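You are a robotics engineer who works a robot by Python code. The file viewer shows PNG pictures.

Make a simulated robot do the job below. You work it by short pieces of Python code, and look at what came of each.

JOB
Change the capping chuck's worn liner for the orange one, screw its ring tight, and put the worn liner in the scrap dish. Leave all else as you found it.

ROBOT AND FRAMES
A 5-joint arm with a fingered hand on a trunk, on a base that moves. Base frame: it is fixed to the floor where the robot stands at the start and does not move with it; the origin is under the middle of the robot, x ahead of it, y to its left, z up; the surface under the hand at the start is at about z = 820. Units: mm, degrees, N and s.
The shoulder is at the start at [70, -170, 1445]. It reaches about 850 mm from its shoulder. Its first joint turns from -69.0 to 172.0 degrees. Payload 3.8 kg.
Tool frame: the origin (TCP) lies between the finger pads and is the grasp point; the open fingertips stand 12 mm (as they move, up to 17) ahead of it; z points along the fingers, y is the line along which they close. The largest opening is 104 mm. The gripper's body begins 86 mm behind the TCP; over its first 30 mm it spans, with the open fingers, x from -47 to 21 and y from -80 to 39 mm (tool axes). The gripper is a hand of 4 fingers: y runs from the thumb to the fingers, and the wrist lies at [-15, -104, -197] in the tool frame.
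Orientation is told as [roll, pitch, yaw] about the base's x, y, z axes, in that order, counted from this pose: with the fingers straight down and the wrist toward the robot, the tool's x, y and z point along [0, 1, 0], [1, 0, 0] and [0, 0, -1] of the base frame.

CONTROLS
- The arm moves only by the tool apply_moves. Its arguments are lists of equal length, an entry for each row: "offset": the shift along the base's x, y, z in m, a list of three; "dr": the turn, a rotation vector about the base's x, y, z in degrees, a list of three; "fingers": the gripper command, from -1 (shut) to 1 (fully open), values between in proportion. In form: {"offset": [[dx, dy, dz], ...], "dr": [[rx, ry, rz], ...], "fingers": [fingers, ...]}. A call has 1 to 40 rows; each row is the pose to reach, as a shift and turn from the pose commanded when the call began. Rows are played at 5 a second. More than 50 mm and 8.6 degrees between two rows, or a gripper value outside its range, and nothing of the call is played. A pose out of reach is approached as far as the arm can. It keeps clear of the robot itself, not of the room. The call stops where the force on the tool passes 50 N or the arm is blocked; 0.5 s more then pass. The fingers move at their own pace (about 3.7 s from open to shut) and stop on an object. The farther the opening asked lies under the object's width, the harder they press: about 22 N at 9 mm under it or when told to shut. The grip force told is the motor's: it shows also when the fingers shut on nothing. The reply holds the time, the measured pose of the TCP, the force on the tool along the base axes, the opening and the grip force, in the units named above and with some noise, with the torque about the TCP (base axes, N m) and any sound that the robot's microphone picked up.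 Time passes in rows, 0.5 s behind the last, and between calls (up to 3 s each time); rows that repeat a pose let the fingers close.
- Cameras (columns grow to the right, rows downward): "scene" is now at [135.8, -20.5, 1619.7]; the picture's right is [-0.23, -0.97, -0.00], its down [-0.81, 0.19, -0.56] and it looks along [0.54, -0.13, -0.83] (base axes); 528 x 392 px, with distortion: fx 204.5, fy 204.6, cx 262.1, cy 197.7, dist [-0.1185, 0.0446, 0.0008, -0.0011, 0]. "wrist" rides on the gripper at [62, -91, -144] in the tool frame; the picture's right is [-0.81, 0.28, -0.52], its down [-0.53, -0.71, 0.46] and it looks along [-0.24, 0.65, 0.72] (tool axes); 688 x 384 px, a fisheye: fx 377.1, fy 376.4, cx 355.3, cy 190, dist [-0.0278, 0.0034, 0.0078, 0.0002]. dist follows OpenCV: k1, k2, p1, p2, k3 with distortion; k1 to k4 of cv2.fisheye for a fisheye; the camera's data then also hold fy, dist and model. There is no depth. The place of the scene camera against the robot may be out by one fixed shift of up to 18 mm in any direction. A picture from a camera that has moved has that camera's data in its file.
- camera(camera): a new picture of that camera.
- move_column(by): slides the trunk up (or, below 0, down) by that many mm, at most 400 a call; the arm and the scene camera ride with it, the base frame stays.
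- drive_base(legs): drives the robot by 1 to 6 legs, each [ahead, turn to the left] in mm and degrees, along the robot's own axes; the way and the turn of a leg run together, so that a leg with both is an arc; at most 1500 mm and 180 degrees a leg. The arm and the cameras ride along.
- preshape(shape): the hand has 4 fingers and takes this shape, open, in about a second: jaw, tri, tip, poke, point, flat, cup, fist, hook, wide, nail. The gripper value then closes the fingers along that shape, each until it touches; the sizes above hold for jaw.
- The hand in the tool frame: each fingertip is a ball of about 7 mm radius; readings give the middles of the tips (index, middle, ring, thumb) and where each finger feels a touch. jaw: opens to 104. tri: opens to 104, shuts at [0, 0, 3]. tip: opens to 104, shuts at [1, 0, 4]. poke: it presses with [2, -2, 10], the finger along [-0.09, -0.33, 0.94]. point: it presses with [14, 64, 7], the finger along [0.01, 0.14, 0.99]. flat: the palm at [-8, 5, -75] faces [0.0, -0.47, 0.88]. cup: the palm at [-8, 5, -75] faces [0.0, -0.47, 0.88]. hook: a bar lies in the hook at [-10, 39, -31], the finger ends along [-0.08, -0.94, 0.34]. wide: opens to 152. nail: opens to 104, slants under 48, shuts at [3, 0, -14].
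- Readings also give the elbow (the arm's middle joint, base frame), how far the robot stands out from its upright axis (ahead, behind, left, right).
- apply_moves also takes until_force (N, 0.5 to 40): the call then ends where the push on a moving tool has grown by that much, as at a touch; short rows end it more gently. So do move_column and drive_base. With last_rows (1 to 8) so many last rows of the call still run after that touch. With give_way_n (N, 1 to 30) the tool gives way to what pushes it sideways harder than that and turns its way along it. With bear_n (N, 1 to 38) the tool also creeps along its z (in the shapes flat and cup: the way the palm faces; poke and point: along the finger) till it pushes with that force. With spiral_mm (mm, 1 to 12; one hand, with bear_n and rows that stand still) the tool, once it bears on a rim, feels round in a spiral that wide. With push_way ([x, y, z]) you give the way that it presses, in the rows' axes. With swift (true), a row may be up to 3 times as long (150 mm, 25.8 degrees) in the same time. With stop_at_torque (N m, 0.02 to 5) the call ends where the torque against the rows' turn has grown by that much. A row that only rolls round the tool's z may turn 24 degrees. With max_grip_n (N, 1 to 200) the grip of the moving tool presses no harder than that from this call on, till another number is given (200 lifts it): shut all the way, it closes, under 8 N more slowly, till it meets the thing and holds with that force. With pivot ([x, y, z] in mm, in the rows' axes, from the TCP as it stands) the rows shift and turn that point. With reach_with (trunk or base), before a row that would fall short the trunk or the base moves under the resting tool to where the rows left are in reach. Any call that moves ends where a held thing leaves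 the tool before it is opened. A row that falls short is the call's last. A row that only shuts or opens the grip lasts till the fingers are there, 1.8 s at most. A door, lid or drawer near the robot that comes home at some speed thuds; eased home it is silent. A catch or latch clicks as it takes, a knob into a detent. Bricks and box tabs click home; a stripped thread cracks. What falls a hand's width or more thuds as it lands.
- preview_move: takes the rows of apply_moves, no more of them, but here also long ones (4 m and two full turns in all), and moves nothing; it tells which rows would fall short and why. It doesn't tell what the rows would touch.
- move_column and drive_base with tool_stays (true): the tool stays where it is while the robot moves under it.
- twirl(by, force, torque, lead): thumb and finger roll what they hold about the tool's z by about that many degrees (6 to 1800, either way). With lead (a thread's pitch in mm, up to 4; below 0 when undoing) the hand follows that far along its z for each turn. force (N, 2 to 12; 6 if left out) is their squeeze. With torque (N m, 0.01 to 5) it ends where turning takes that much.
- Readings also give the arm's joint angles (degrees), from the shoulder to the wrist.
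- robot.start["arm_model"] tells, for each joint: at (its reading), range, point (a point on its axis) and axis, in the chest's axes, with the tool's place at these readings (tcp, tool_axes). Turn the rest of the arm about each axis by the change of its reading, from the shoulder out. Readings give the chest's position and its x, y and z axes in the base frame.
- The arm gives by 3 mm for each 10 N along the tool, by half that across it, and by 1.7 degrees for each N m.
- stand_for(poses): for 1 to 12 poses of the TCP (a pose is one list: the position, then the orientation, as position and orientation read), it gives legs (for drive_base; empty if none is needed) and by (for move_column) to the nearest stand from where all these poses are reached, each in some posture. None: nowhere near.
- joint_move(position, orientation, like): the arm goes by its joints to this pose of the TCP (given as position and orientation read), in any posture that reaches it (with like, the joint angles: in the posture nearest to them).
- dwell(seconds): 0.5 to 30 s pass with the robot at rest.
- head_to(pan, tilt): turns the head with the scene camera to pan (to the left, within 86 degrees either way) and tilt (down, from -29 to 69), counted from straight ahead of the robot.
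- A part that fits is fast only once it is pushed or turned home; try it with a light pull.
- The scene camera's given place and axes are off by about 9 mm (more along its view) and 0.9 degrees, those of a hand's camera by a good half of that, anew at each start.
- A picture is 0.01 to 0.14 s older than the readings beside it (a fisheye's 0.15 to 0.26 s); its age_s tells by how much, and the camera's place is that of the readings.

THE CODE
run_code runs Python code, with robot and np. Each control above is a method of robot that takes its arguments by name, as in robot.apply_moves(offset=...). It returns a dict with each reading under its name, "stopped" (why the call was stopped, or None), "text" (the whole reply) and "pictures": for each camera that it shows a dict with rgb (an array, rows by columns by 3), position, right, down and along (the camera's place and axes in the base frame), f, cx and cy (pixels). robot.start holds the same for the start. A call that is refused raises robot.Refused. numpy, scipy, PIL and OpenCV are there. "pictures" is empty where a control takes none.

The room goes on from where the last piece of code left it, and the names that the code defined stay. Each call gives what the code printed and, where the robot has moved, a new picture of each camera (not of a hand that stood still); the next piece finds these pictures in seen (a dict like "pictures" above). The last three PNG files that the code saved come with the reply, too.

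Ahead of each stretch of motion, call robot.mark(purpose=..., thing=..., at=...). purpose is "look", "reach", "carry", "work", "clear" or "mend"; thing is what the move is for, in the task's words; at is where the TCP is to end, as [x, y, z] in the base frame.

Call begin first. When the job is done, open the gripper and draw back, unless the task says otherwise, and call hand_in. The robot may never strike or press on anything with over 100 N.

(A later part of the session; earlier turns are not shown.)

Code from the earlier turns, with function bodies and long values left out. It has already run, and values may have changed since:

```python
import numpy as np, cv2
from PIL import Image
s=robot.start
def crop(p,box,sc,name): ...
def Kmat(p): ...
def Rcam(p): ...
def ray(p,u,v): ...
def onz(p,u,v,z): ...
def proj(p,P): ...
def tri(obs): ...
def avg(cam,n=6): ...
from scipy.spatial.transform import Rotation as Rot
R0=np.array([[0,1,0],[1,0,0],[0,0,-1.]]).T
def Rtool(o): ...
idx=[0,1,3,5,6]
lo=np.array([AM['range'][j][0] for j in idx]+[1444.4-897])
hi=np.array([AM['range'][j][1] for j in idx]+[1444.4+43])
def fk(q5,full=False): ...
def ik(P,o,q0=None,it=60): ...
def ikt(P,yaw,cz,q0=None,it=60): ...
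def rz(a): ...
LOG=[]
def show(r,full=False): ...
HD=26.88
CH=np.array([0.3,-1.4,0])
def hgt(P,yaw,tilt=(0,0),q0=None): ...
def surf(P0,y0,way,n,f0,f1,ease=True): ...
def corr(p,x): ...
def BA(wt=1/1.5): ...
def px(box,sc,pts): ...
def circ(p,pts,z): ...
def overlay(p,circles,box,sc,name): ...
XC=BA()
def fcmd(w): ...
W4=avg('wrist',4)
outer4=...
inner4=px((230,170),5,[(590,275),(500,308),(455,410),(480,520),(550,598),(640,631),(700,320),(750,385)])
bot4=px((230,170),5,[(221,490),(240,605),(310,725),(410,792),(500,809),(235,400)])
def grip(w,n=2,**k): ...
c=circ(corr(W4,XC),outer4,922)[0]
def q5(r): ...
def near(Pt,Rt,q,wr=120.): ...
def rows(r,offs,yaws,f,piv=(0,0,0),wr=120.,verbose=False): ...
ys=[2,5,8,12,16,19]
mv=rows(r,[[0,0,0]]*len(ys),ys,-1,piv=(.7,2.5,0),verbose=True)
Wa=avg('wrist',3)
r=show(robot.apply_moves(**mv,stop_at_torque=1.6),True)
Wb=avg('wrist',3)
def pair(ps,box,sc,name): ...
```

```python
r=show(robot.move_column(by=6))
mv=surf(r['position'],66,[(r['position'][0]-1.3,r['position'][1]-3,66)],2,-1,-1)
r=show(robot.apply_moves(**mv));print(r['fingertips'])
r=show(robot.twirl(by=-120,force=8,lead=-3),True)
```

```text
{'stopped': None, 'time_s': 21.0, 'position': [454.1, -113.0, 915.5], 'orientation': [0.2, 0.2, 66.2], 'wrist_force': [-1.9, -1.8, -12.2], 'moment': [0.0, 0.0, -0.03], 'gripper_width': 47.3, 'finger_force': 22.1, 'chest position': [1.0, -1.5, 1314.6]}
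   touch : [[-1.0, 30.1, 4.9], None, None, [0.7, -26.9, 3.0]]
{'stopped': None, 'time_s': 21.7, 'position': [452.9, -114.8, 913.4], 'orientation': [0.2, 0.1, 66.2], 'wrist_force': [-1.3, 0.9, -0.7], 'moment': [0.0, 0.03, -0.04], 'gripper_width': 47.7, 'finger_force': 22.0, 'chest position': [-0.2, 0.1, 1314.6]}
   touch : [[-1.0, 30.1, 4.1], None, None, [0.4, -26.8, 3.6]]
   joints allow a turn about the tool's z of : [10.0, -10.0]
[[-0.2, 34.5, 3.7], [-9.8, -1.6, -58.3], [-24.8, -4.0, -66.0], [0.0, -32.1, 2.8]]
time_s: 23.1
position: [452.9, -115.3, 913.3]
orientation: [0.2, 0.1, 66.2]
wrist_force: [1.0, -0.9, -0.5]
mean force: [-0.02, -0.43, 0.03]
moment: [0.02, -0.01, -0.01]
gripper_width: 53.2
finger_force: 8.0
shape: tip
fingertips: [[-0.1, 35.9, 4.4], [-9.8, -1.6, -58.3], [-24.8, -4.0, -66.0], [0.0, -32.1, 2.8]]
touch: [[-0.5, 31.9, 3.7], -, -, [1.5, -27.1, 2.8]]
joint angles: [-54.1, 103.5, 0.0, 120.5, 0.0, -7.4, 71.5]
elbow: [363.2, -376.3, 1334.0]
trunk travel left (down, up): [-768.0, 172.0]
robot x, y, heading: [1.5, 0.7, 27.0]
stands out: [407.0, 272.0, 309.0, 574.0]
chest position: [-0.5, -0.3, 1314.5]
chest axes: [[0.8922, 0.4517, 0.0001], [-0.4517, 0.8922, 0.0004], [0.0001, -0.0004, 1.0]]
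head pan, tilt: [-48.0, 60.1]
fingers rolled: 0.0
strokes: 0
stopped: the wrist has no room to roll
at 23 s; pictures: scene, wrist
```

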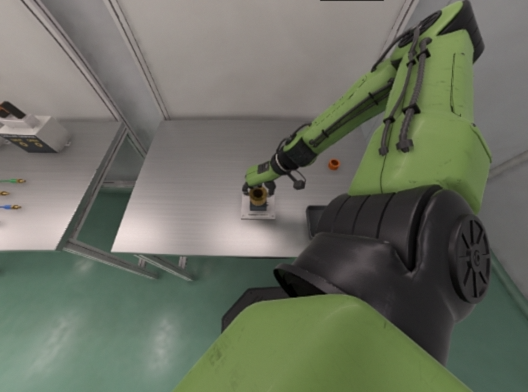

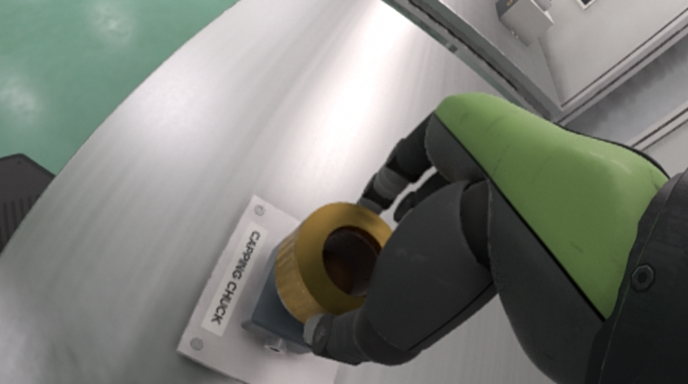

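```python
RC=np.array([453.4,-113.6,0.]);PIV=np.array([0,1.7,3.3])
def Rg(yaw,al,be): return rz(yaw)@R0@Rot.from_euler('xy',[be,al],degrees=True).as_matrix()   # robot-local yaw
def hprof(al,be,ys,C=RC):
    Cl=rz(-HD)@(np.array([C[0],C[1],900.])-CH);h=[];q=None
    for y in ys:
        R=Rg(y,al,be);o=Rot.from_matrix(R@R0.T).as_euler('xyz',degrees=True)
        q,e=ik(Cl-R@PIV,o,None,it=30);h.append(q[5]-900 if e<.5 else np.nan)
    return np.array(h)
ys=np.arange(-20,121,10)
print('       ',' '.join('%5d'%y for y in ys))
for al in(-12,-6,0,6,12):
    for be in(-12,-8,-4,0,4,8,12):
        print('%3d %3d'%(al,be),' '.join('%5.0f'%v for v in hprof(al,be,ys)))
```

```text
-20   -10     0    10    20    30    40    50    60    70    80    90   100   110   120
-12 -12   nan   nan   nan   415   414   417   416   412   404   394   382   369   356   345   340
-12  -8   nan   nan   nan   363   391   404   410   410   406   399   390   380   371   363   361
-12  -4   nan   nan   nan   349   375   393   402   406   406   402   397   390   384   379   378
-12   0   nan   nan   353   353   369   385   396   403   405   404   402   398   394   392   393
-12   4   nan   nan   nan   368   372   382   392   399   404   405   405   404   403   403   406
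-12   8   nan   nan   nan   390   382   385   391   398   403   406   408   409   410   412   416
-12  12   nan   nan   nan   nan   400   394   395   398   403   406   410   413   415   419   nan
 -6 -12   nan   nan   432   412   416   417   414   407   397   386   372   358   346   338   336
 -6  -8   nan   nan   353   385   401   408   409   406   400   391   382   371   363   358   359
 -6  -4   nan   nan   350   373   391   401   405   405   402   396   390   383   377   375   378
 -6   0   nan   366   361   373   386   396   402   404   403   400   396   392   390   390   394
 -6   4   nan   nan   379   380   387   395   401   404   404   404   402   401   401   403   nan
 -6   8   nan   nan   402   393   394   398   401   404   406   407   407   408   410   414   nan
 -6  12   nan   nan   nan   412   406   404   405   407   409   410   412   414   418   nan   nan
  0 -12   nan   nan   418   417   418   415   409   400   388   375   360   346   334   328   332
  0  -8   nan   345   382   400   408   410   407   401   392   382   371   360   353   350   356
  0  -4   nan   350   373   391   401   405   405   402   396   388   380   373   369   369   377
  0   0   373   365   376   388   398   403   404   402   399   394   389   385   383   386   nan
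  0   4   nan   384   386   392   398   402   404   404   402   399   397   395   396   401   nan
  0   8   nan   405   399   400   403   405   406   406   405   405   404   405   408   nan   nan
  0  12   nan   nan   416   411   410   410   410   410   410   410   411   414   nan   nan   nan
  6 -12   nan   464   424   422   418   412   403   391   377   361   345   330   319   317   326
  6  -8   nan   382   401   410   411   409   402   393   382   369   357   346   340   341   352
  6  -4   348   372   391   402   407   406   402   395   386   377   368   361   358   362   nan
  6   0   365   377   390   400   404   405   402   397   391   384   378   375   375   382   nan
  6   4   384   387   395   401   404   405   403   400   395   391   388   387   391   nan   nan
  6   8   402   400   403   405   407   407   405   403   400   398   398   400   nan   nan   nan
  6  12   nan   414   413   412   412   411   409   408   406   406   408   412   nan   nan   nan
 12 -12   nan   449   430   424   417   407   394   379   363   344   326   311   301   303   319
 12  -8   395   408   414   415   411   404   394   382   368   353   339   329   324   330   nan
 12  -4   371   393   405   409   408   403   395   385   373   362   352   346   345   354   nan
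 12   0   376   392   402   406   406   402   395   387   379   370   364   361   365   nan   nan
 12   4   386   396   403   406   405   402   397   391   384   379   376   377   383   nan   nan
 12   8   398   403   406   408   407   404   400   395   391   388   388   391   nan   nan   nan
 12  12   410   411   412   411   410   407   403   400   398   397   400   nan   nan   nan   nan
at 23 s; pictures: none, as the robot has not moved
```

```python
ys=np.arange(-10,106,10)
print('         ',' '.join('%5d'%y for y in ys))
for al,be in[(0,8),(1,8),(2,8),(0,9),(1,9),(2,9),(3,9),(0,10),(1,10),(2,10)]:
    print('%4.1f %4.1f'%(al,be),' '.join('%5.1f'%v for v in hprof(al,be,ys)))
for x in LOG:
    p,R=fk(q5(x));A=np.array(x['chest axes']).T
    print(np.array(x['position'])-(A@p+x['chest position']),np.degrees(cv2.Rodrigues(Rtool(x['orientation'])@(A@R).T)[0].ravel()))
def getcmd(r,n=8):
    rng=np.random.default_rng(1);A=[];
    T=np.array(robot.camera(camera='wrist').get('fingertips',r['fingertips']))
    for i in range(n):
        o=np.ones(3)*((i+.5)/n-.5)
        A.append(np.array(robot.preview_move(offset=[(o/1000).tolist()],dr=[[0,0,0]],fingers=[0])['fingertips at the last pose, as now bent (base frame)'])-o)
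    A=np.mean(A,0);R=Rot.align_vectors(A-A.mean(0),T-T.mean(0))[0].as_matrix()
    return A.mean(0)-R@T.mean(0),R
def eul(R): return Rot.from_matrix(R@R0.T).as_euler('xyz',degrees=True)
Pc,Rc=getcmd(r);print(Pc,eul(Rc),r['position'],r['orientation'])
print([k for k in robot.camera(camera='wrist')])
```

```text
-10     0    10    20    30    40    50    60    70    80    90   100
 0.0  8.0 405.3 399.3 400.0 402.5 404.8 406.1 406.2 405.5 404.6 404.1 405.0 408.2
 1.0  8.0 403.5 399.7 401.0 403.5 405.5 406.3 406.0 405.0 403.8 403.3 404.3 407.8
 2.0  8.0 402.2 400.1 402.0 404.5 406.1 406.4 405.7 404.3 402.9 402.4 403.5 407.4
 0.0  9.0   nan 403.2 402.5 404.1 405.8 406.8 407.0 406.5 406.0 405.9 407.3 410.9
 1.0  9.0 408.6 403.2 403.3 405.0 406.5 407.1 406.9 406.1 405.3 405.2 406.7 410.7
 2.0  9.0 406.9 403.4 404.2 405.8 407.0 407.3 406.6 405.5 404.5 404.4 406.0 410.4
 3.0  9.0 405.6 403.7 404.9 406.5 407.4 407.2 406.2 404.8 403.6 403.5 405.3 410.0
 0.0 10.0   nan 407.3 405.3 405.9 407.0 407.8 407.9 407.6 407.4 407.8 409.6 413.6
 1.0 10.0   nan 407.0 405.9 406.7 407.7 408.1 407.8 407.3 406.8 407.2 409.1 413.5
 2.0 10.0 411.6 406.9 406.5 407.4 408.1 408.2 407.6 406.7 406.1 406.4 408.5 413.3
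[-0.29  0.48 -0.57] [-0.03  0.02  0.01]
[-0.71  2.27  0.48] [-0.08 -0.05  0.04]
[-0.6   0.31  0.8 ] [0.11 0.03 0.05]
[-0.54  0.25  0.77] [ 0.04 -0.04  0.05]
[ 0.61 -0.74  1.03] [-0.1   0.07 -0.01]
[ 0.52 -0.46  0.36] [-0.01  0.11 -0.09]
[ 0.41 -1.19 -0.06] [-0.11 -0.02 -0.07]
[-0.26 -0.44  0.21] [0.07 0.04 0.09]
[ 0.67 -0.47 -0.99] [ 0.09 -0.14 -0.07]
[0.6  0.95 1.19] [-0.06  0.02  0.11]
[ 0.7  -1.06 -0.31] [-0.01  0.16  0.06]
[ 0.56 -0.88 -0.24] [-0.03  0.17  0.08]
[ 452.52 -115.26  913.93] [-0.14 -0.27 66.15] [452.9, -115.3, 913.3] [0.2, 0.1, 66.2]
['stopped', 'text', 'taken', 'pictures']
at 23 s; pictures: scene, wrist
```

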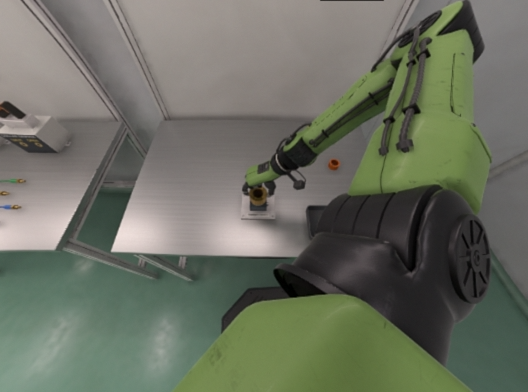

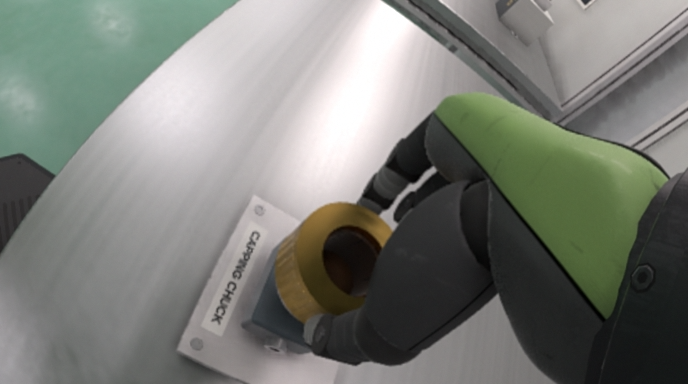

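```python
qc=q5(r).copy();CZ=r['chest position'][2];AL,BE=2.5,9.3;H=rz(HD)
def plan(items,verbose=False):
    """items: (C base xyz of pivot [z None: on the surface], local yaw, al, be, width). Returns rows and last joints."""
    q=qc.copy();pc,Rc=fk(q);O=[];D=[];F=[]
    for C,y,al,be,w in items:
        Rt=Rg(y,al,be);z=C[2]
        if z is None:
            h=hprof(al,be,[y],C)[0];assert np.isfinite(h),(C,y);z=CZ-h
        Pt=H.T@(np.array([C[0],C[1],z-CZ])-CH)-Rt@PIV
        q,J=near(Pt,Rt,q);p,R=fk(q)
        o=H@(p-pc)/1000;d=H@np.degrees(cv2.Rodrigues(R@Rc.T)[0].ravel())
        if O and np.abs(o-O[-1]).max()<1e-5 and np.abs(d-D[-1]).max()<.01:o=np.array(O[-1]);d=np.array(D[-1])
        O.append(o.tolist());D.append(d.tolist());F.append(fcmd(w))
        if verbose:print(round(float(y),1),'tcp',H@p+CH+[0,0,CZ],'dev',H@(p-Pt),q)
    return dict(offset=O,dr=D,fingers=F),q
def pre(mv,w,n=1):
    return dict(offset=[[0,0,0]]*n+mv['offset'],dr=[[0,0,0]]*n+mv['dr'],fingers=[fcmd(w)]*n+mv['fingers'])
def brief(x):
    LOG.append(x)
    print('t',x['time_s'],x['position'],x['orientation'],'F',x.get('mean force',x['wrist_force']),'M',x['moment'],'w',x['gripper_width'],x['finger_force'],'touch',x.get('touch'),'stop',x['stopped'])
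    for k in x:
        if k not in s and k not in('text','pictures','touch','mean force',"joints allow a turn about the tool's z of"):print('   !',k,':',x[k])
    return x
def go(mv,q,**k):
    global qc,r
    t=robot.preview_move(**mv)['text'].split('\n')[0];assert t.startswith('every'),t
    r=brief(robot.apply_moves(**mv,**k))
    qc=q.copy() if (r['stopped'] is None and not any('out of reach' in kk for kk in r)) else q5(r).copy()
    return r
def col(by,**k):
    global CZ,r
    r=brief(robot.move_column(by=float(by),**k));CZ=CZ+by if r['stopped'] is None else r['chest position'][2];return r
def ramp(a,b,step=8.2):
    n=int(np.ceil(abs(b-a)/step))+1;w=np.ones(n);w[0]=w[-1]=.5;return a+(b-a)*np.cumsum(w)/w.sum()
Y0,Y1=-5,87;HM=406.
def Cz(dz=0): return [RC[0],RC[1],CZ-HM+dz]
yb=ramp(39.3,Y0,7);it=[(Cz(),y,AL*(i+1)/len(yb),BE*(i+1)/len(yb),68) for i,y in enumerate(yb)]
it+=[(Cz(),Y0,AL,BE,44)]*3
mv,q=plan(it,True)
robot.mark(purpose='work',thing="unscrew the chuck's ring",at=[453,-114,912])
go(pre(mv,68),q,max_grip_n=14);print(r['fingertips'])
Wa=avg('wrist',3)
if np.linalg.norm(r['wrist_force'])<8:
    mv,q=plan([(Cz(),y,AL,BE,44) for y in ramp(Y0,Y1)],True);go(mv,q,stop_at_torque=1.0);print(r['fingertips'])
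Wb=avg('wrist',3);pair([Wa,Wb],(260,170,410,370),5,'a.png')
```

```text
36.1 tcp [ 452.27 -116.04  913.  ] dev [-0.4  -0.98  1.16] [-54.47 104.18 121.55 -10.36  74.7 ]
29.8 tcp [ 452.06 -116.38  913.55] dev [-0.51 -1.45  1.69] [-54.71 104.73 123.42 -15.67  80.54]
23.5 tcp [ 451.89 -116.88  914.33] dev [-0.6  -2.09  2.44] [-55.24 106.08 125.01 -20.49  87.19]
17.1 tcp [ 451.87 -117.22  915.01] dev [-0.56 -2.57  3.08] [-56.2  108.56 126.32 -24.93  94.98]
10.8 tcp [ 452.06 -117.01  915.17] dev [-0.33 -2.51  3.21] [-57.68 112.31 127.42 -29.27 104.08]
4.5 tcp [ 452.34 -116.13  914.52] dev [-0.02 -1.76  2.54] [-59.57 116.74 128.43 -33.74 113.93]
-1.8 tcp [ 452.46 -114.99  913.29] dev [ 0.1  -0.76  1.29] [-61.5  120.66 129.36 -38.14 123.39]
-5.0 tcp [ 452.41 -114.25  912.17] dev [ 0.02 -0.08  0.14] [-62.4  122.25 129.59 -39.71 127.86]
-5.0 tcp [ 452.41 -114.25  912.17] dev [ 0.02 -0.08  0.14] [-62.4  122.25 129.59 -39.71 127.86]
-5.0 tcp [ 452.41 -114.25  912.17] dev [ 0.02 -0.08  0.14] [-62.4  122.25 129.59 -39.71 127.86]
-5.0 tcp [ 452.41 -114.25  912.17] dev [ 0.02 -0.08  0.14] [-62.4  122.25 129.59 -39.71 127.86]
t 27.4 [452.8, -114.3, 912.3] [2.5, 9.1, 22.0] F [1.98, 0.66, -0.04] M [0.08, -0.09, -0.02] w 53.9 13.7 touch [[-0.9, 32.5, 5.1], None, None, [1.4, -28.2, 2.5]] stop None
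[[-0.1, 35.9, 4.4], [-9.5, -3.3, -56.2], [-24.6, -6.0, -63.9], [-0.8, -33.8, 2.8]]
-1.2 tcp [ 452.46 -114.44  912.37] dev [ 0.02 -0.2   0.34] [-61.51 120.79 128.85 -36.88 123.02]
6.5 tcp [ 452.52 -114.63  912.43] dev [-0.01 -0.28  0.41] [-60.05 118.34 127.3  -31.32 113.87]
14.2 tcp [ 452.63 -114.53  912.11] dev [-0.01 -0.06  0.08] [-59.08 116.83 125.64 -25.86 105.68]
21.8 tcp [ 452.83 -114.26  911.62] dev [ 0.07  0.3  -0.4 ] [-58.55 116.32 123.83 -20.35  98.47]
29.5 tcp [ 453.07 -114.04  911.25] dev [ 0.17  0.6  -0.78] [-58.37 116.65 121.87 -14.73  92.04]
37.2 tcp [ 453.27 -114.03  911.16] dev [ 0.23  0.67 -0.87] [-58.46 117.61 119.83  -9.11  86.16]
44.8 tcp [ 453.38 -114.24  911.39] dev [ 0.2   0.49 -0.64] [-58.77 119.04 117.82  -3.69  80.63]
52.5 tcp [ 453.42 -114.58  911.81] dev [ 0.08  0.17 -0.22] [-59.26 120.83 115.92   1.36  75.28]
60.2 tcp [ 453.41 -114.92  912.24] dev [-0.08 -0.17  0.21] [-59.91 122.9  114.14   6.01  70.04]
67.8 tcp [ 453.45 -115.14  912.53] dev [-0.2  -0.41  0.51] [-60.69 125.18 112.44  10.32  64.83]
75.5 tcp [ 453.56 -115.15  912.59] dev [-0.24 -0.47  0.56] [-61.61 127.63 110.77  14.38  59.64]
83.2 tcp [ 453.79 -114.91  912.36] dev [-0.15 -0.29  0.34] [-62.65 130.18 109.08  18.28  54.43]
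87.0 tcp [ 453.96 -114.68  912.14] dev [-0.05 -0.1   0.11] [-63.21 131.47 108.22  20.2   51.82]
t 30.5 [455.0, -113.7, 912.4] [2.3, 8.9, 114.1] F [2.9, 0.8, -0.5] M [0.09, 0.03, -0.03] w 53.3 13.6 touch [[-0.7, 31.1, 4.7], None, None, [-0.3, -28.4, 1.9]] stop None
[[0.1, 35.2, 3.5], [-8.5, -2.0, -58.1], [-25.4, -4.0, -64.7], [-0.7, -33.3, 3.1]]
at 31 s; pictures: scene, wrist, a.png
```

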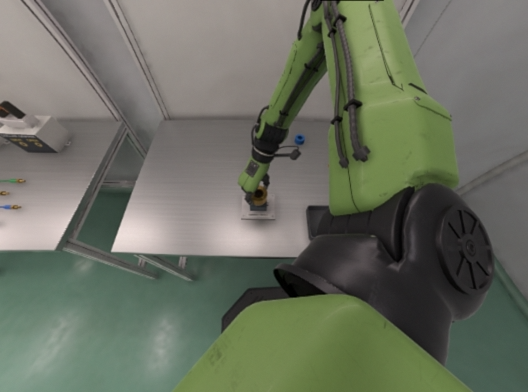

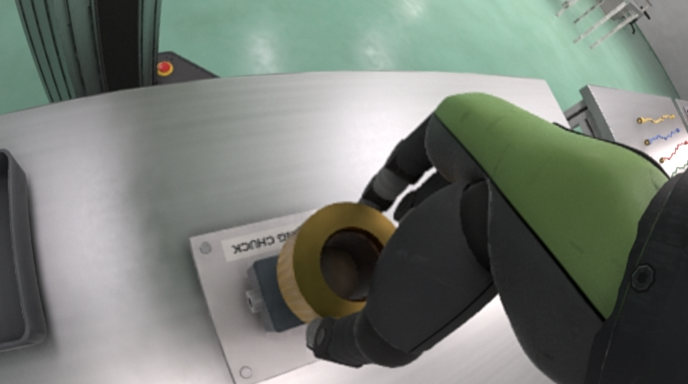

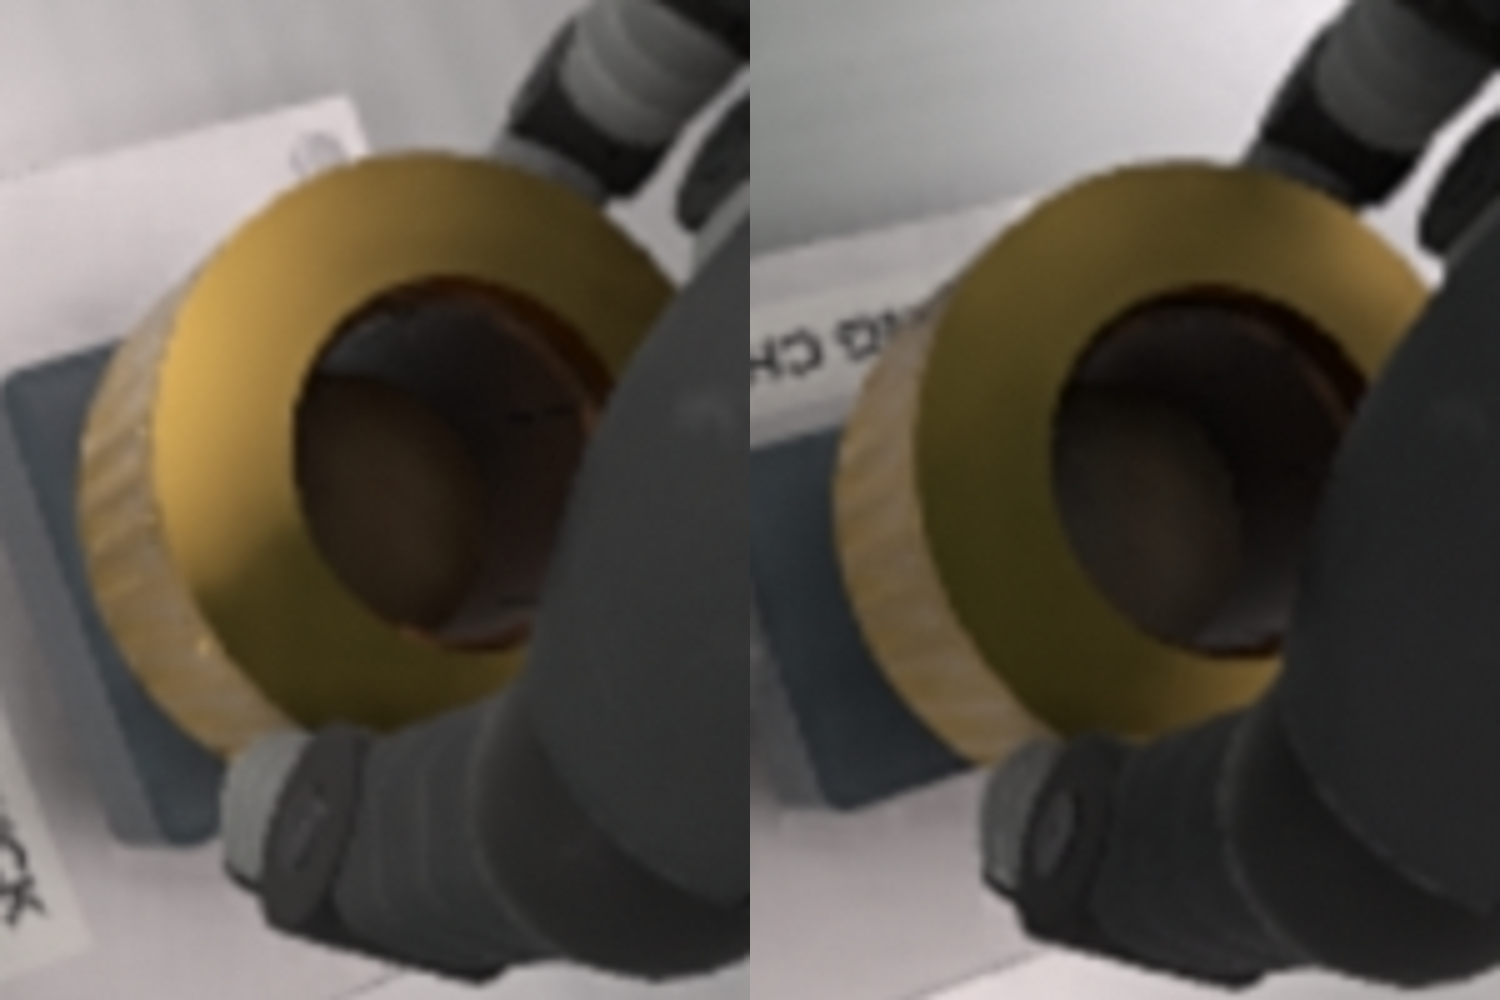

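```python
from scipy.ndimage import map_coordinates,gaussian_filter1d
def edgepts(p,c,d,angs,sign,feat=None,span=3.5):
    im=p['rgb'].astype(float);F=(im[...,0]+im[...,1])/2-im[...,2] if feat is None else feat(im)
    out=[]
    for a in np.radians(angs):
        rr=d/2+np.linspace(-span,span,57);uv=proj(p,np.c_[c[0]+rr*np.cos(a),c[1]+rr*np.sin(a),c[2]+0*rr])
        g=sign*gaussian_filter1d(map_coordinates(F,[uv[:,1],uv[:,0]],order=1),2,order=1);i=g.argmax()
        if 2<i<54:out.append((uv[i,0],uv[i,1],g[i]))
    out=np.array(out);return out[out[:,2]>.35*np.median(out[:,2]),:2]
def ringz(p,yaw,z0):
    p=corr(p,XC);c=[RC[0]-1,RC[1]-.5,z0]
    for k in range(2):
        e=edgepts(p,c,34,yaw+np.arange(30,200,6),1);c=circ(p,e,z0)[0]
    return circ(p,e,z0),p,proj(p,c)[0]
ref=ringz(Wb,114,922.5);print(ref[0]);
def rise(p,z0):
    a,pp,uv=ringz(p,114,z0);d=ray(pp,*uv);o=pp['position'];t=((ref[0][0]-o)[:2]@d[:2])/(d[:2]@d[:2]);return o+t*d,a[1:]
RC=np.array([454.1,-113.4,0.]);HM=405.7
def cycle(ya,yb,wopen=66,wshut=44,al=None,be=None,**k):
    it=[(Cz(),y,AL,BE,wopen) for y in ramp(yb,ya)]+[(Cz(),ya,AL,BE,wshut)]*1+[(Cz(),y,AL,BE,wshut) for y in ramp(ya,yb)]
    mv,q=plan(it);return go(pre(mv,wopen),q,**k)
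TURN=19+92;PS=[Wb]
for i in range(2):
    cycle(Y0,Y1);TURN+=92;W=avg('wrist',4);PS.append(W);print(TURN,rise(W,923.5))
    if r['stopped'] or np.linalg.norm(r['wrist_force'])>10:break
pair(PS,(260,170,410,370),3,'a.png')
```

```text
(array([ 454.71, -114.81,  922.5 ]), np.float64(33.91), np.float64(0.1))
t 37.9 [454.9, -113.8, 912.6] [2.2, 9.2, 114.2] F [-0.8, -0.6, 0.4] M [0.06, 0.01, -0.01] w 53.1 13.5 touch [[-0.9, 31.5, 4.6], None, None, [-0.2, -28.8, 2.3]] stop None
203 (array([ 453.82, -114.55,  921.06]), (np.float64(33.3), np.float64(0.12)))
t 45.2 [453.6, -114.0, 913.1] [2.5, 9.0, 114.3] F [1.0, 2.8, 1.9] M [0.18, 0.08, -0.03] w 53.8 14.3 touch [[-0.8, 31.3, 5.2], None, None, [0.6, -28.8, 2.1]] stop None
295 (array([ 455.28, -114.98,  923.95]), (np.float64(33.59), np.float64(0.12)))
at 45 s; pictures: scene, wrist, a.png
```

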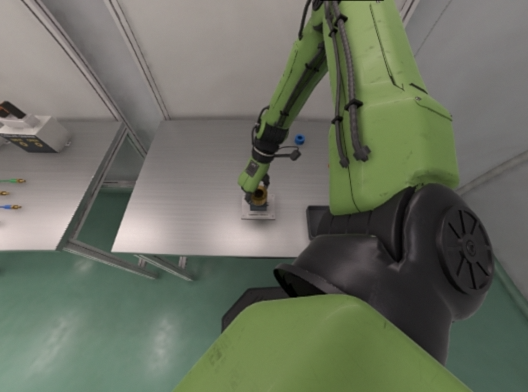

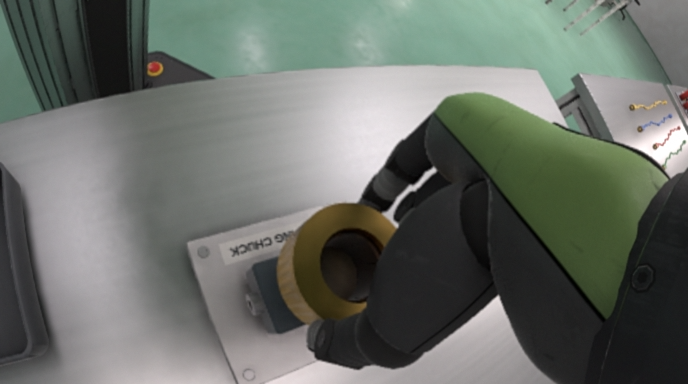

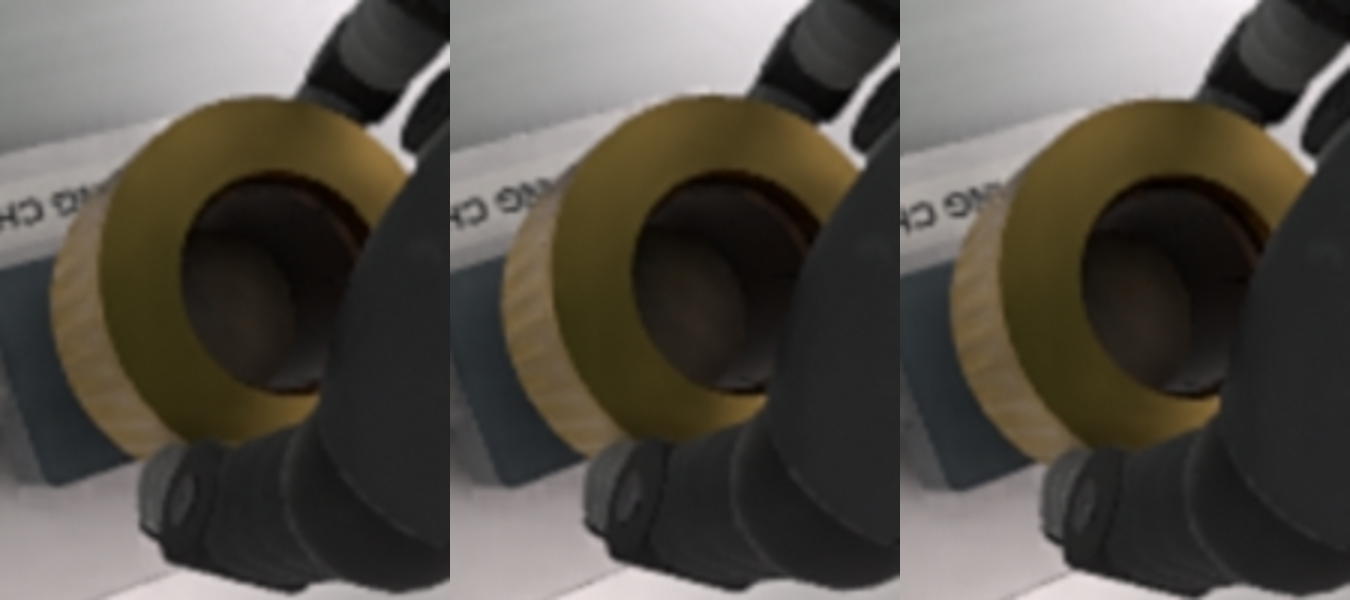

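```python
def gam(p,g=.5):
    q=dict(p);q['rgb']=(255*(p['rgb']/255.)**g*1.25).clip(0,255).astype(np.uint8);return q
W=avg('wrist',16)
pair([gam(PS[0]),gam(W)],(300,220,380,315),10,'a.png')
pair([PS[0],W],(180,190,400,384),4,'b.png')
S2=avg('scene',12);crop(S2,(235,170,285,225),16,'c.png')
```

```text
at 45 s; pictures: a.png, b.png, c.png
```

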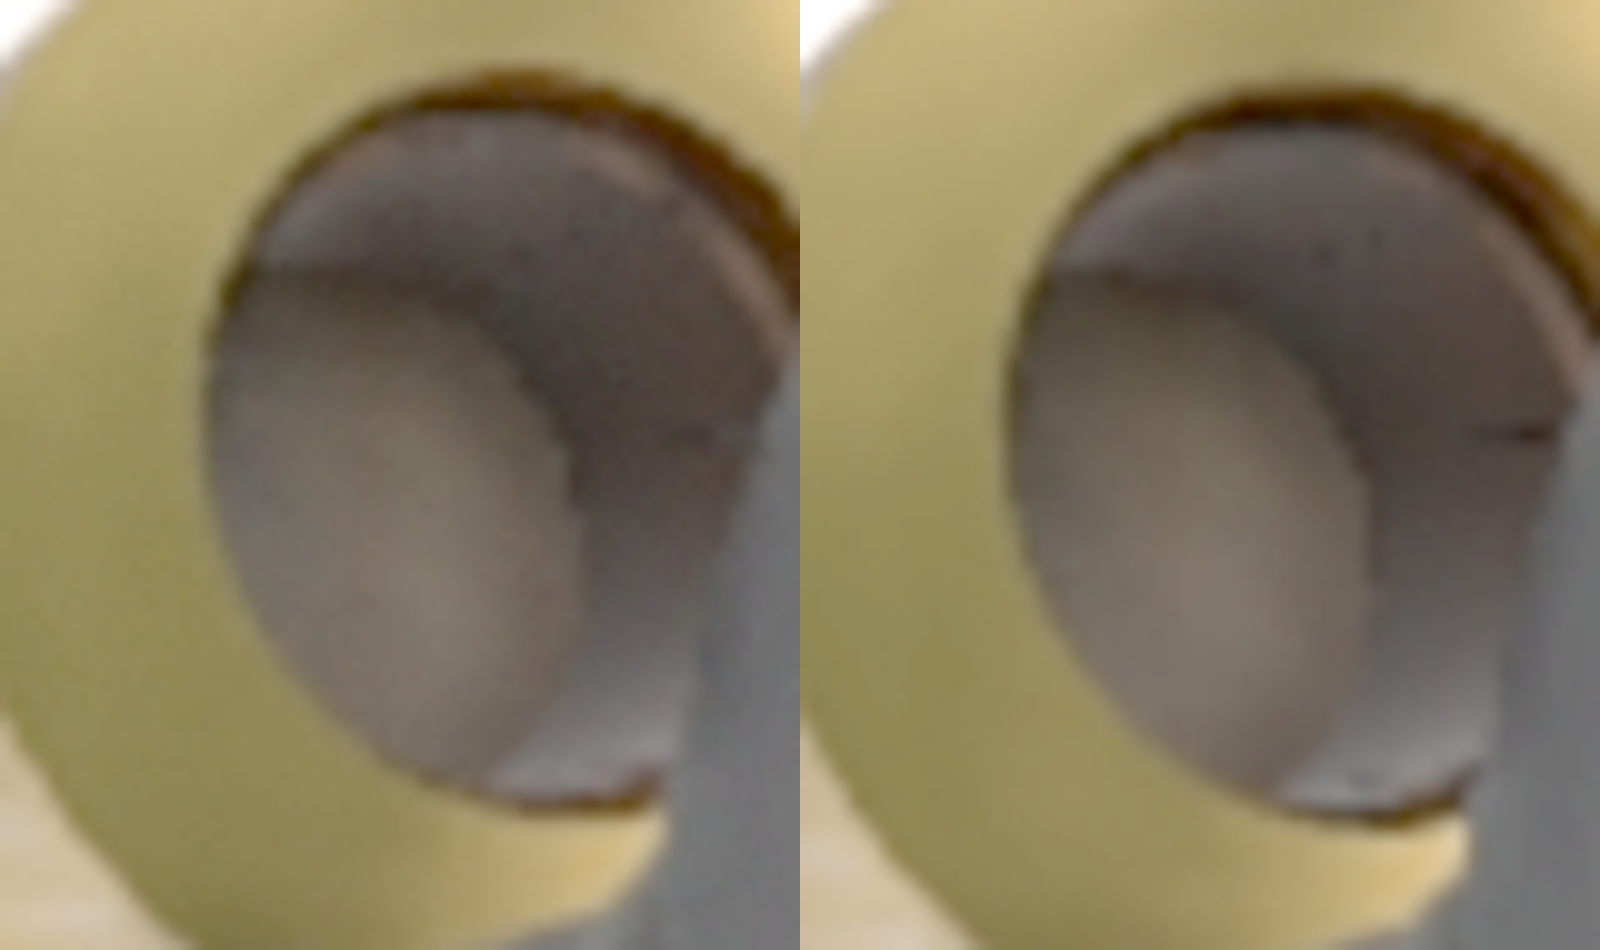

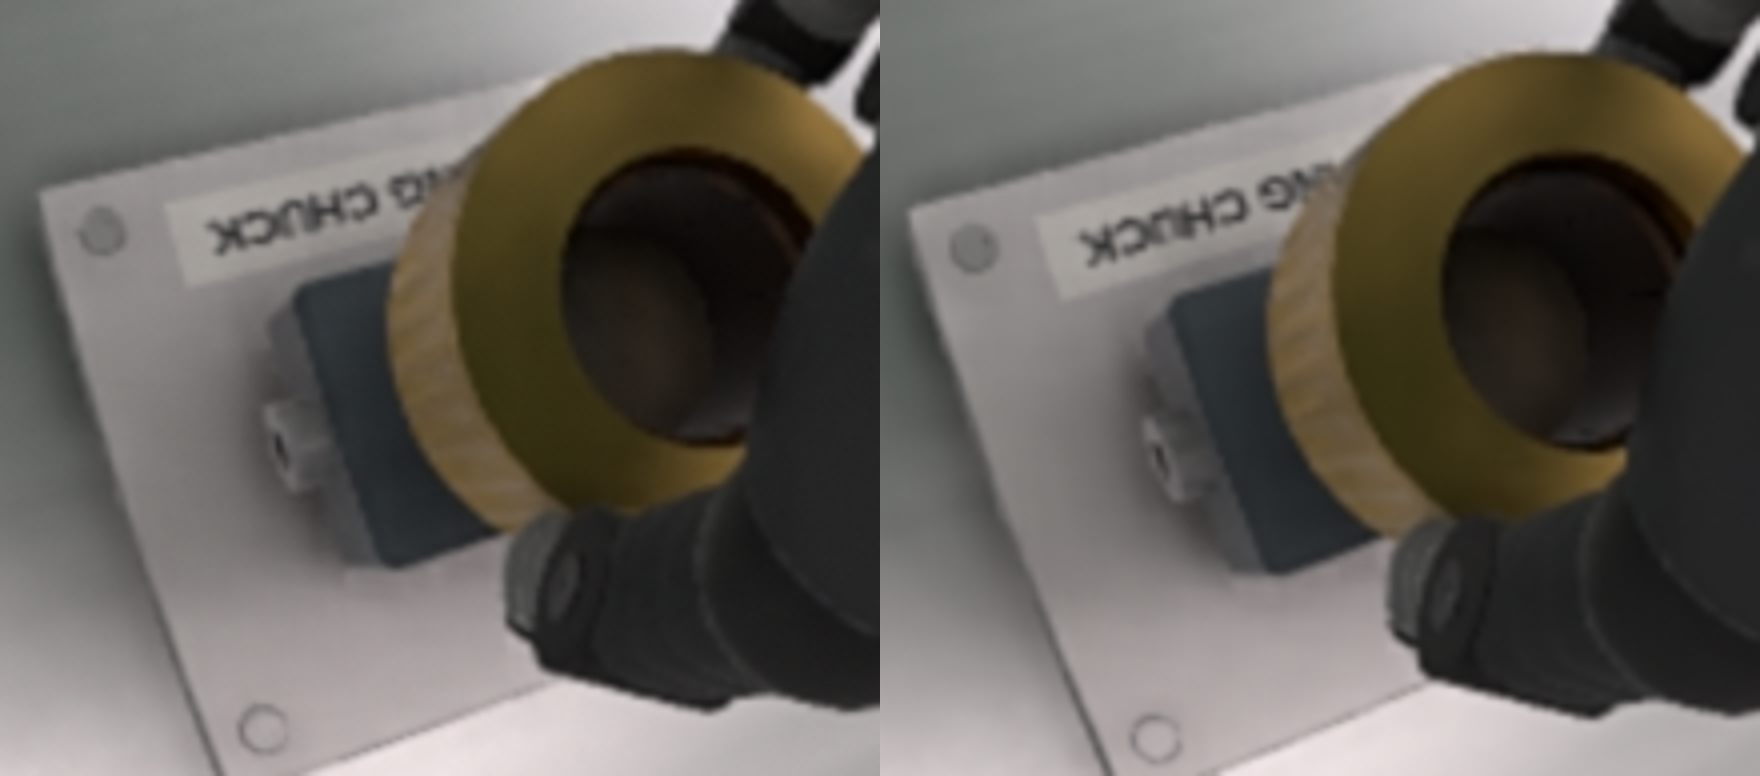

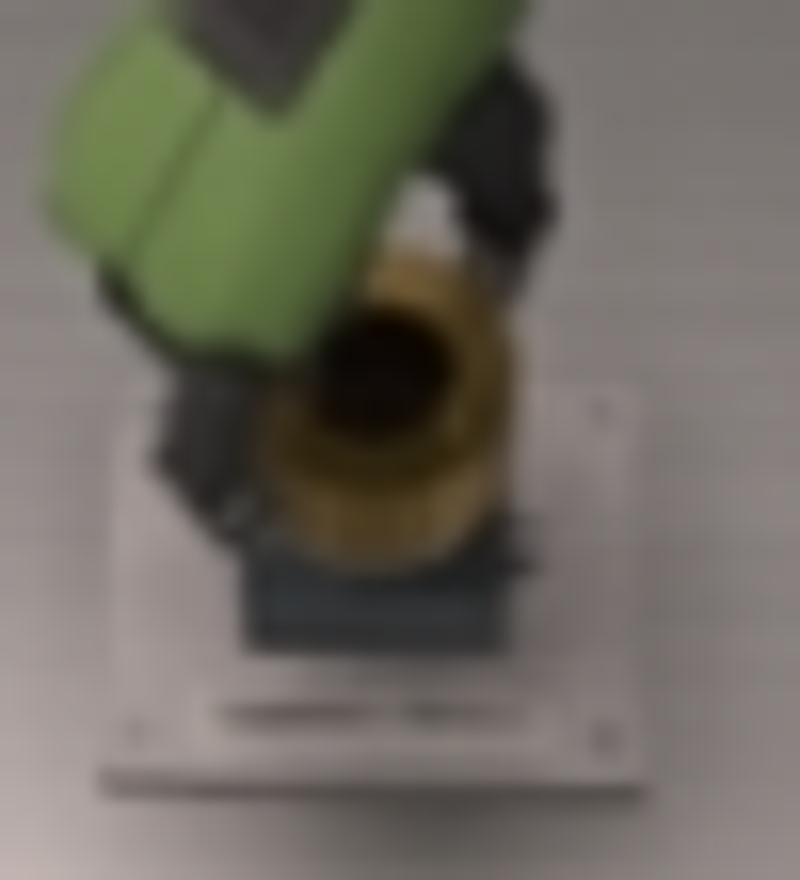

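```python
def force(n=1):
    x=robot.dwell(seconds=.5);return np.array(x['mean force'])
col(2.0)
```

```text
t 45.9 [454.7, -114.1, 913.9] [2.6, 9.2, 114.2] F [2.1, 5.4, -4.3] M [0.17, 0.04, -0.03] w 53.9 13.8 touch [[-0.6, 31.4, 4.5], None, None, [-0.3, -28.4, 1.4]] stop None
at 46 s; pictures: scene, wrist
```

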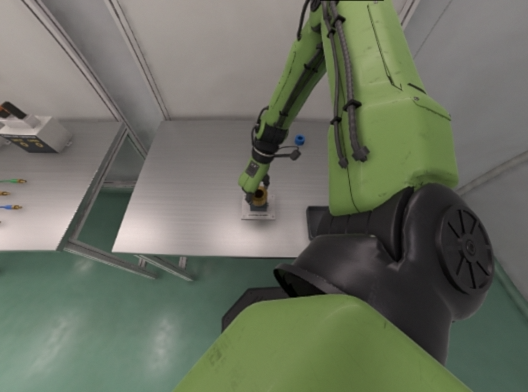

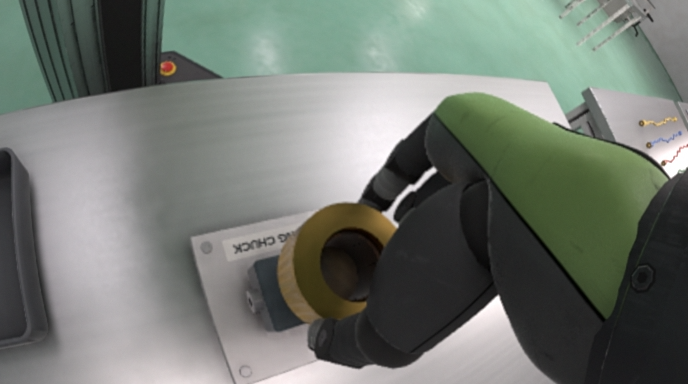

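```python
RC=np.array([454.2,-113.0,0.]);HM=405.4
for i in range(2):
    cycle(Y0,Y1);TURN+=92;W=avg('wrist',6);PS.append(W)
    if r['stopped'] or np.linalg.norm(r['wrist_force'])>10:break
col(1.8);print(TURN)
pair([gam(p) for p in PS[-3:]],(300,220,380,315),7,'a.png')
```

```text
t 54.0 [453.8, -113.4, 916.0] [2.5, 9.1, 114.3] F [-0.3, 2.6, 1.0] M [0.14, 0.04, 0.01] w 53.4 14.2 touch [[-1.0, 30.9, 4.3], None, None, [0.0, -29.3, 2.1]] stop None
t 61.3 [454.6, -113.7, 915.7] [2.6, 9.1, 114.1] F [-0.6, -0.2, 0.0] M [0.13, 0.07, -0.05] w 53.4 14.1 touch [[-1.4, 31.0, 5.1], None, None, [0.2, -29.1, 2.0]] stop None
t 62.1 [453.1, -113.5, 916.3] [2.6, 9.3, 114.0] F [1.1, 3.4, -3.5] M [0.1, 0.06, -0.05] w 54.2 14.6 touch [[-0.5, 30.7, 5.0], None, None, [0.6, -29.6, 2.0]] stop None
479
at 62 s; pictures: scene, wrist, a.png
```

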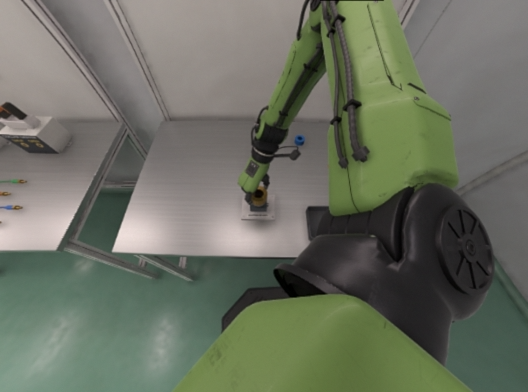

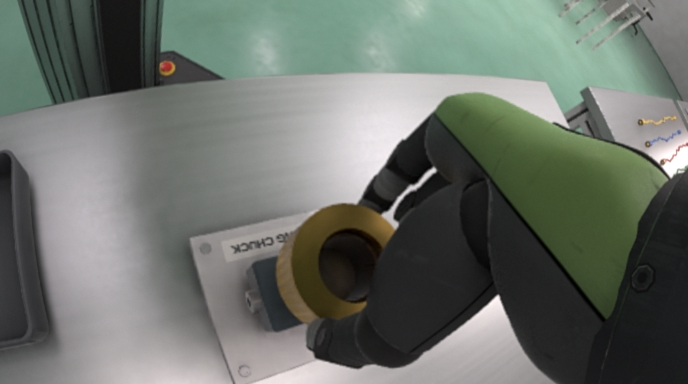

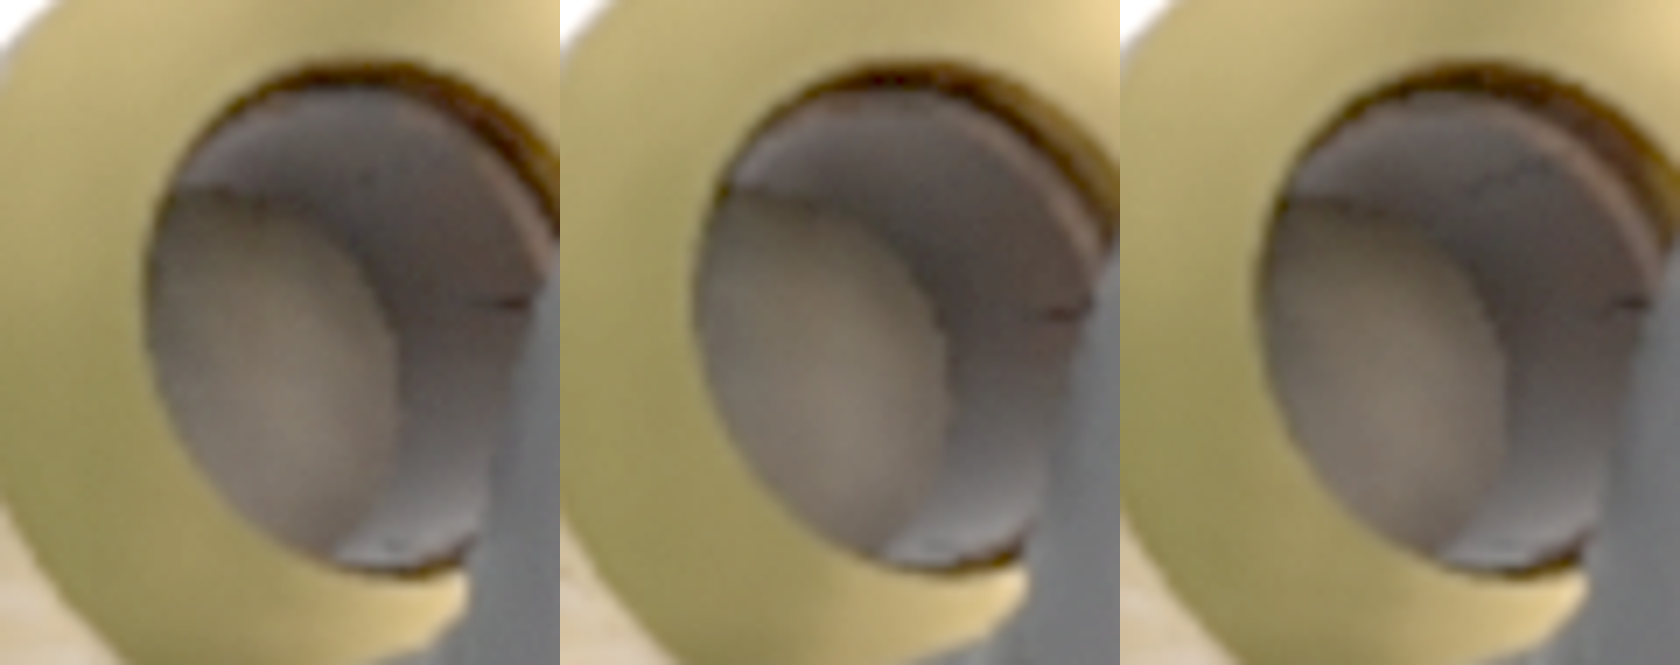

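```python
for i in range(2):
    cycle(Y0,Y1);TURN+=92;W=avg('wrist',6);PS.append(W)
    if r['stopped'] or np.linalg.norm(r['wrist_force'])>10:break
col(2.0);print(TURN)
pair([gam(p) for p in PS[-3:]],(300,220,380,315),7,'a.png')
```

```text
t 69.9 [455.0, -113.6, 917.9] [2.3, 8.9, 114.2] F [0.7, 3.9, 0.9] M [0.07, 0.03, -0.02] w 53.5 14.1 touch [[-0.7, 30.4, 5.1], None, None, [0.7, -27.6, 2.7]] stop None
t 77.4 [454.7, -113.4, 917.9] [2.4, 8.8, 113.9] F [-0.5, 2.5, 0.1] M [0.17, 0.02, -0.04] w 53.4 13.9 touch [[-0.8, 31.2, 5.2], None, None, [-1.3, -29.0, 2.3]] stop None
t 78.0 [455.0, -113.3, 918.2] [2.4, 9.1, 113.9] F [0.1, 2.1, -3.1] M [0.1, 0.02, -0.01] w 53.1 13.7 touch [[-1.5, 31.1, 5.7], None, None, [0.3, -29.0, 1.7]] stop None
663
at 78 s; pictures: scene, wrist, a.png
```

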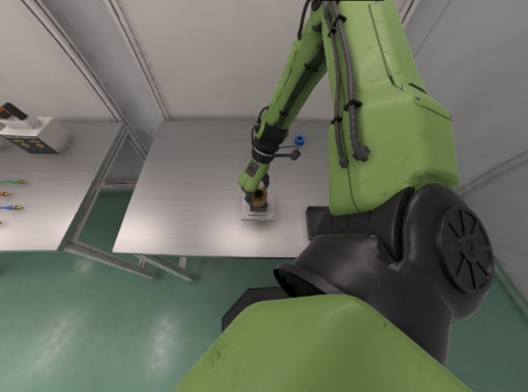

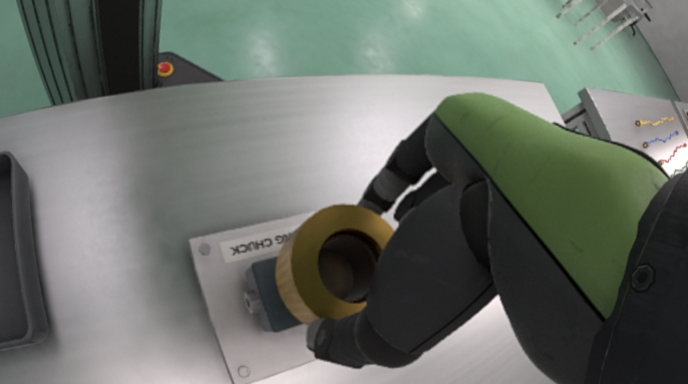

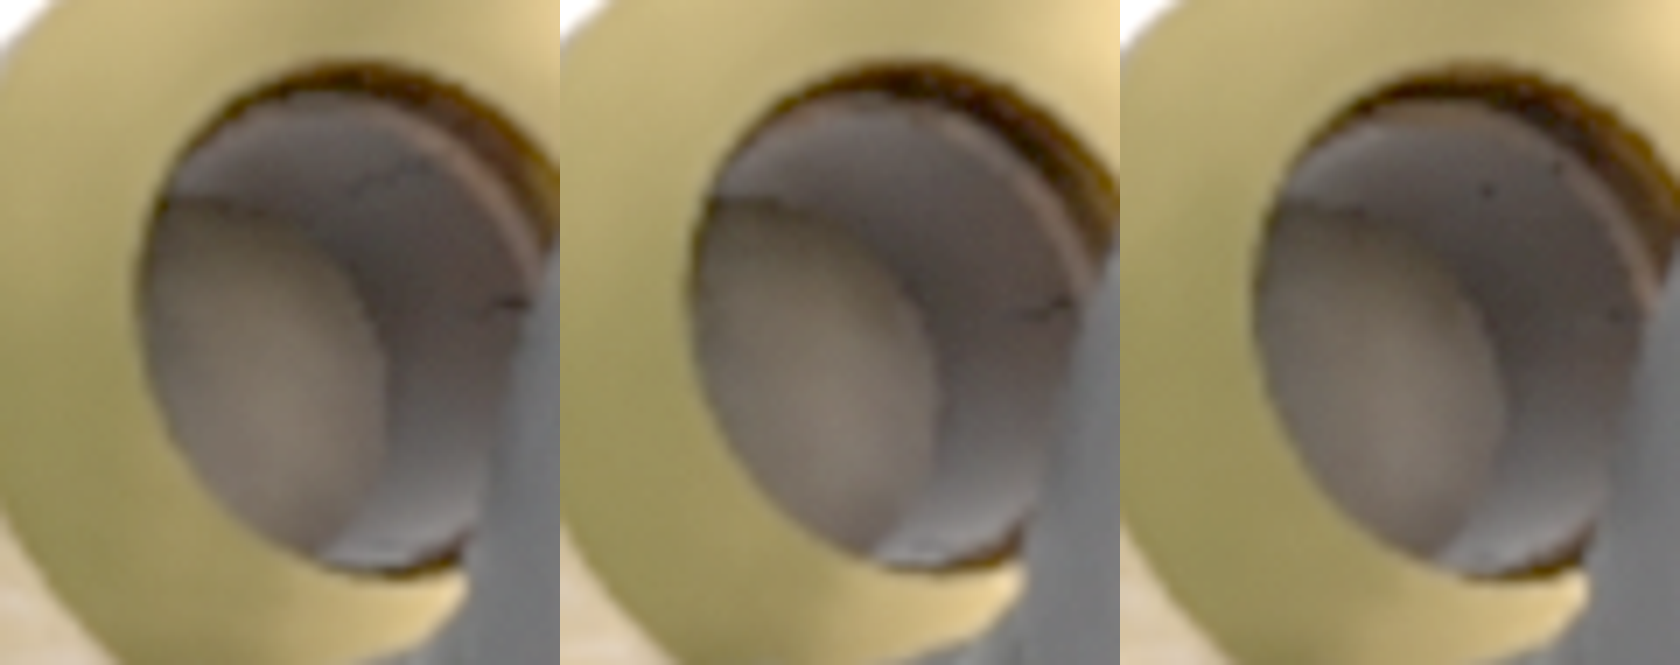

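```python
col(2.0);W=avg('wrist',6)
pair([gam(PS[0]),gam(PS[-1]),gam(W)],(300,220,380,315),7,'a.png')
```

```text
t 78.6 [454.3, -114.1, 918.8] [2.5, 9.1, 113.9] F [-0.4, 2.8, -8.1] M [0.07, 0.03, -0.02] w 53.9 13.6 touch [[-1.3, 31.7, 5.0], None, None, [0.0, -27.4, 2.4]] stop None
at 79 s; pictures: scene, wrist, a.png
```

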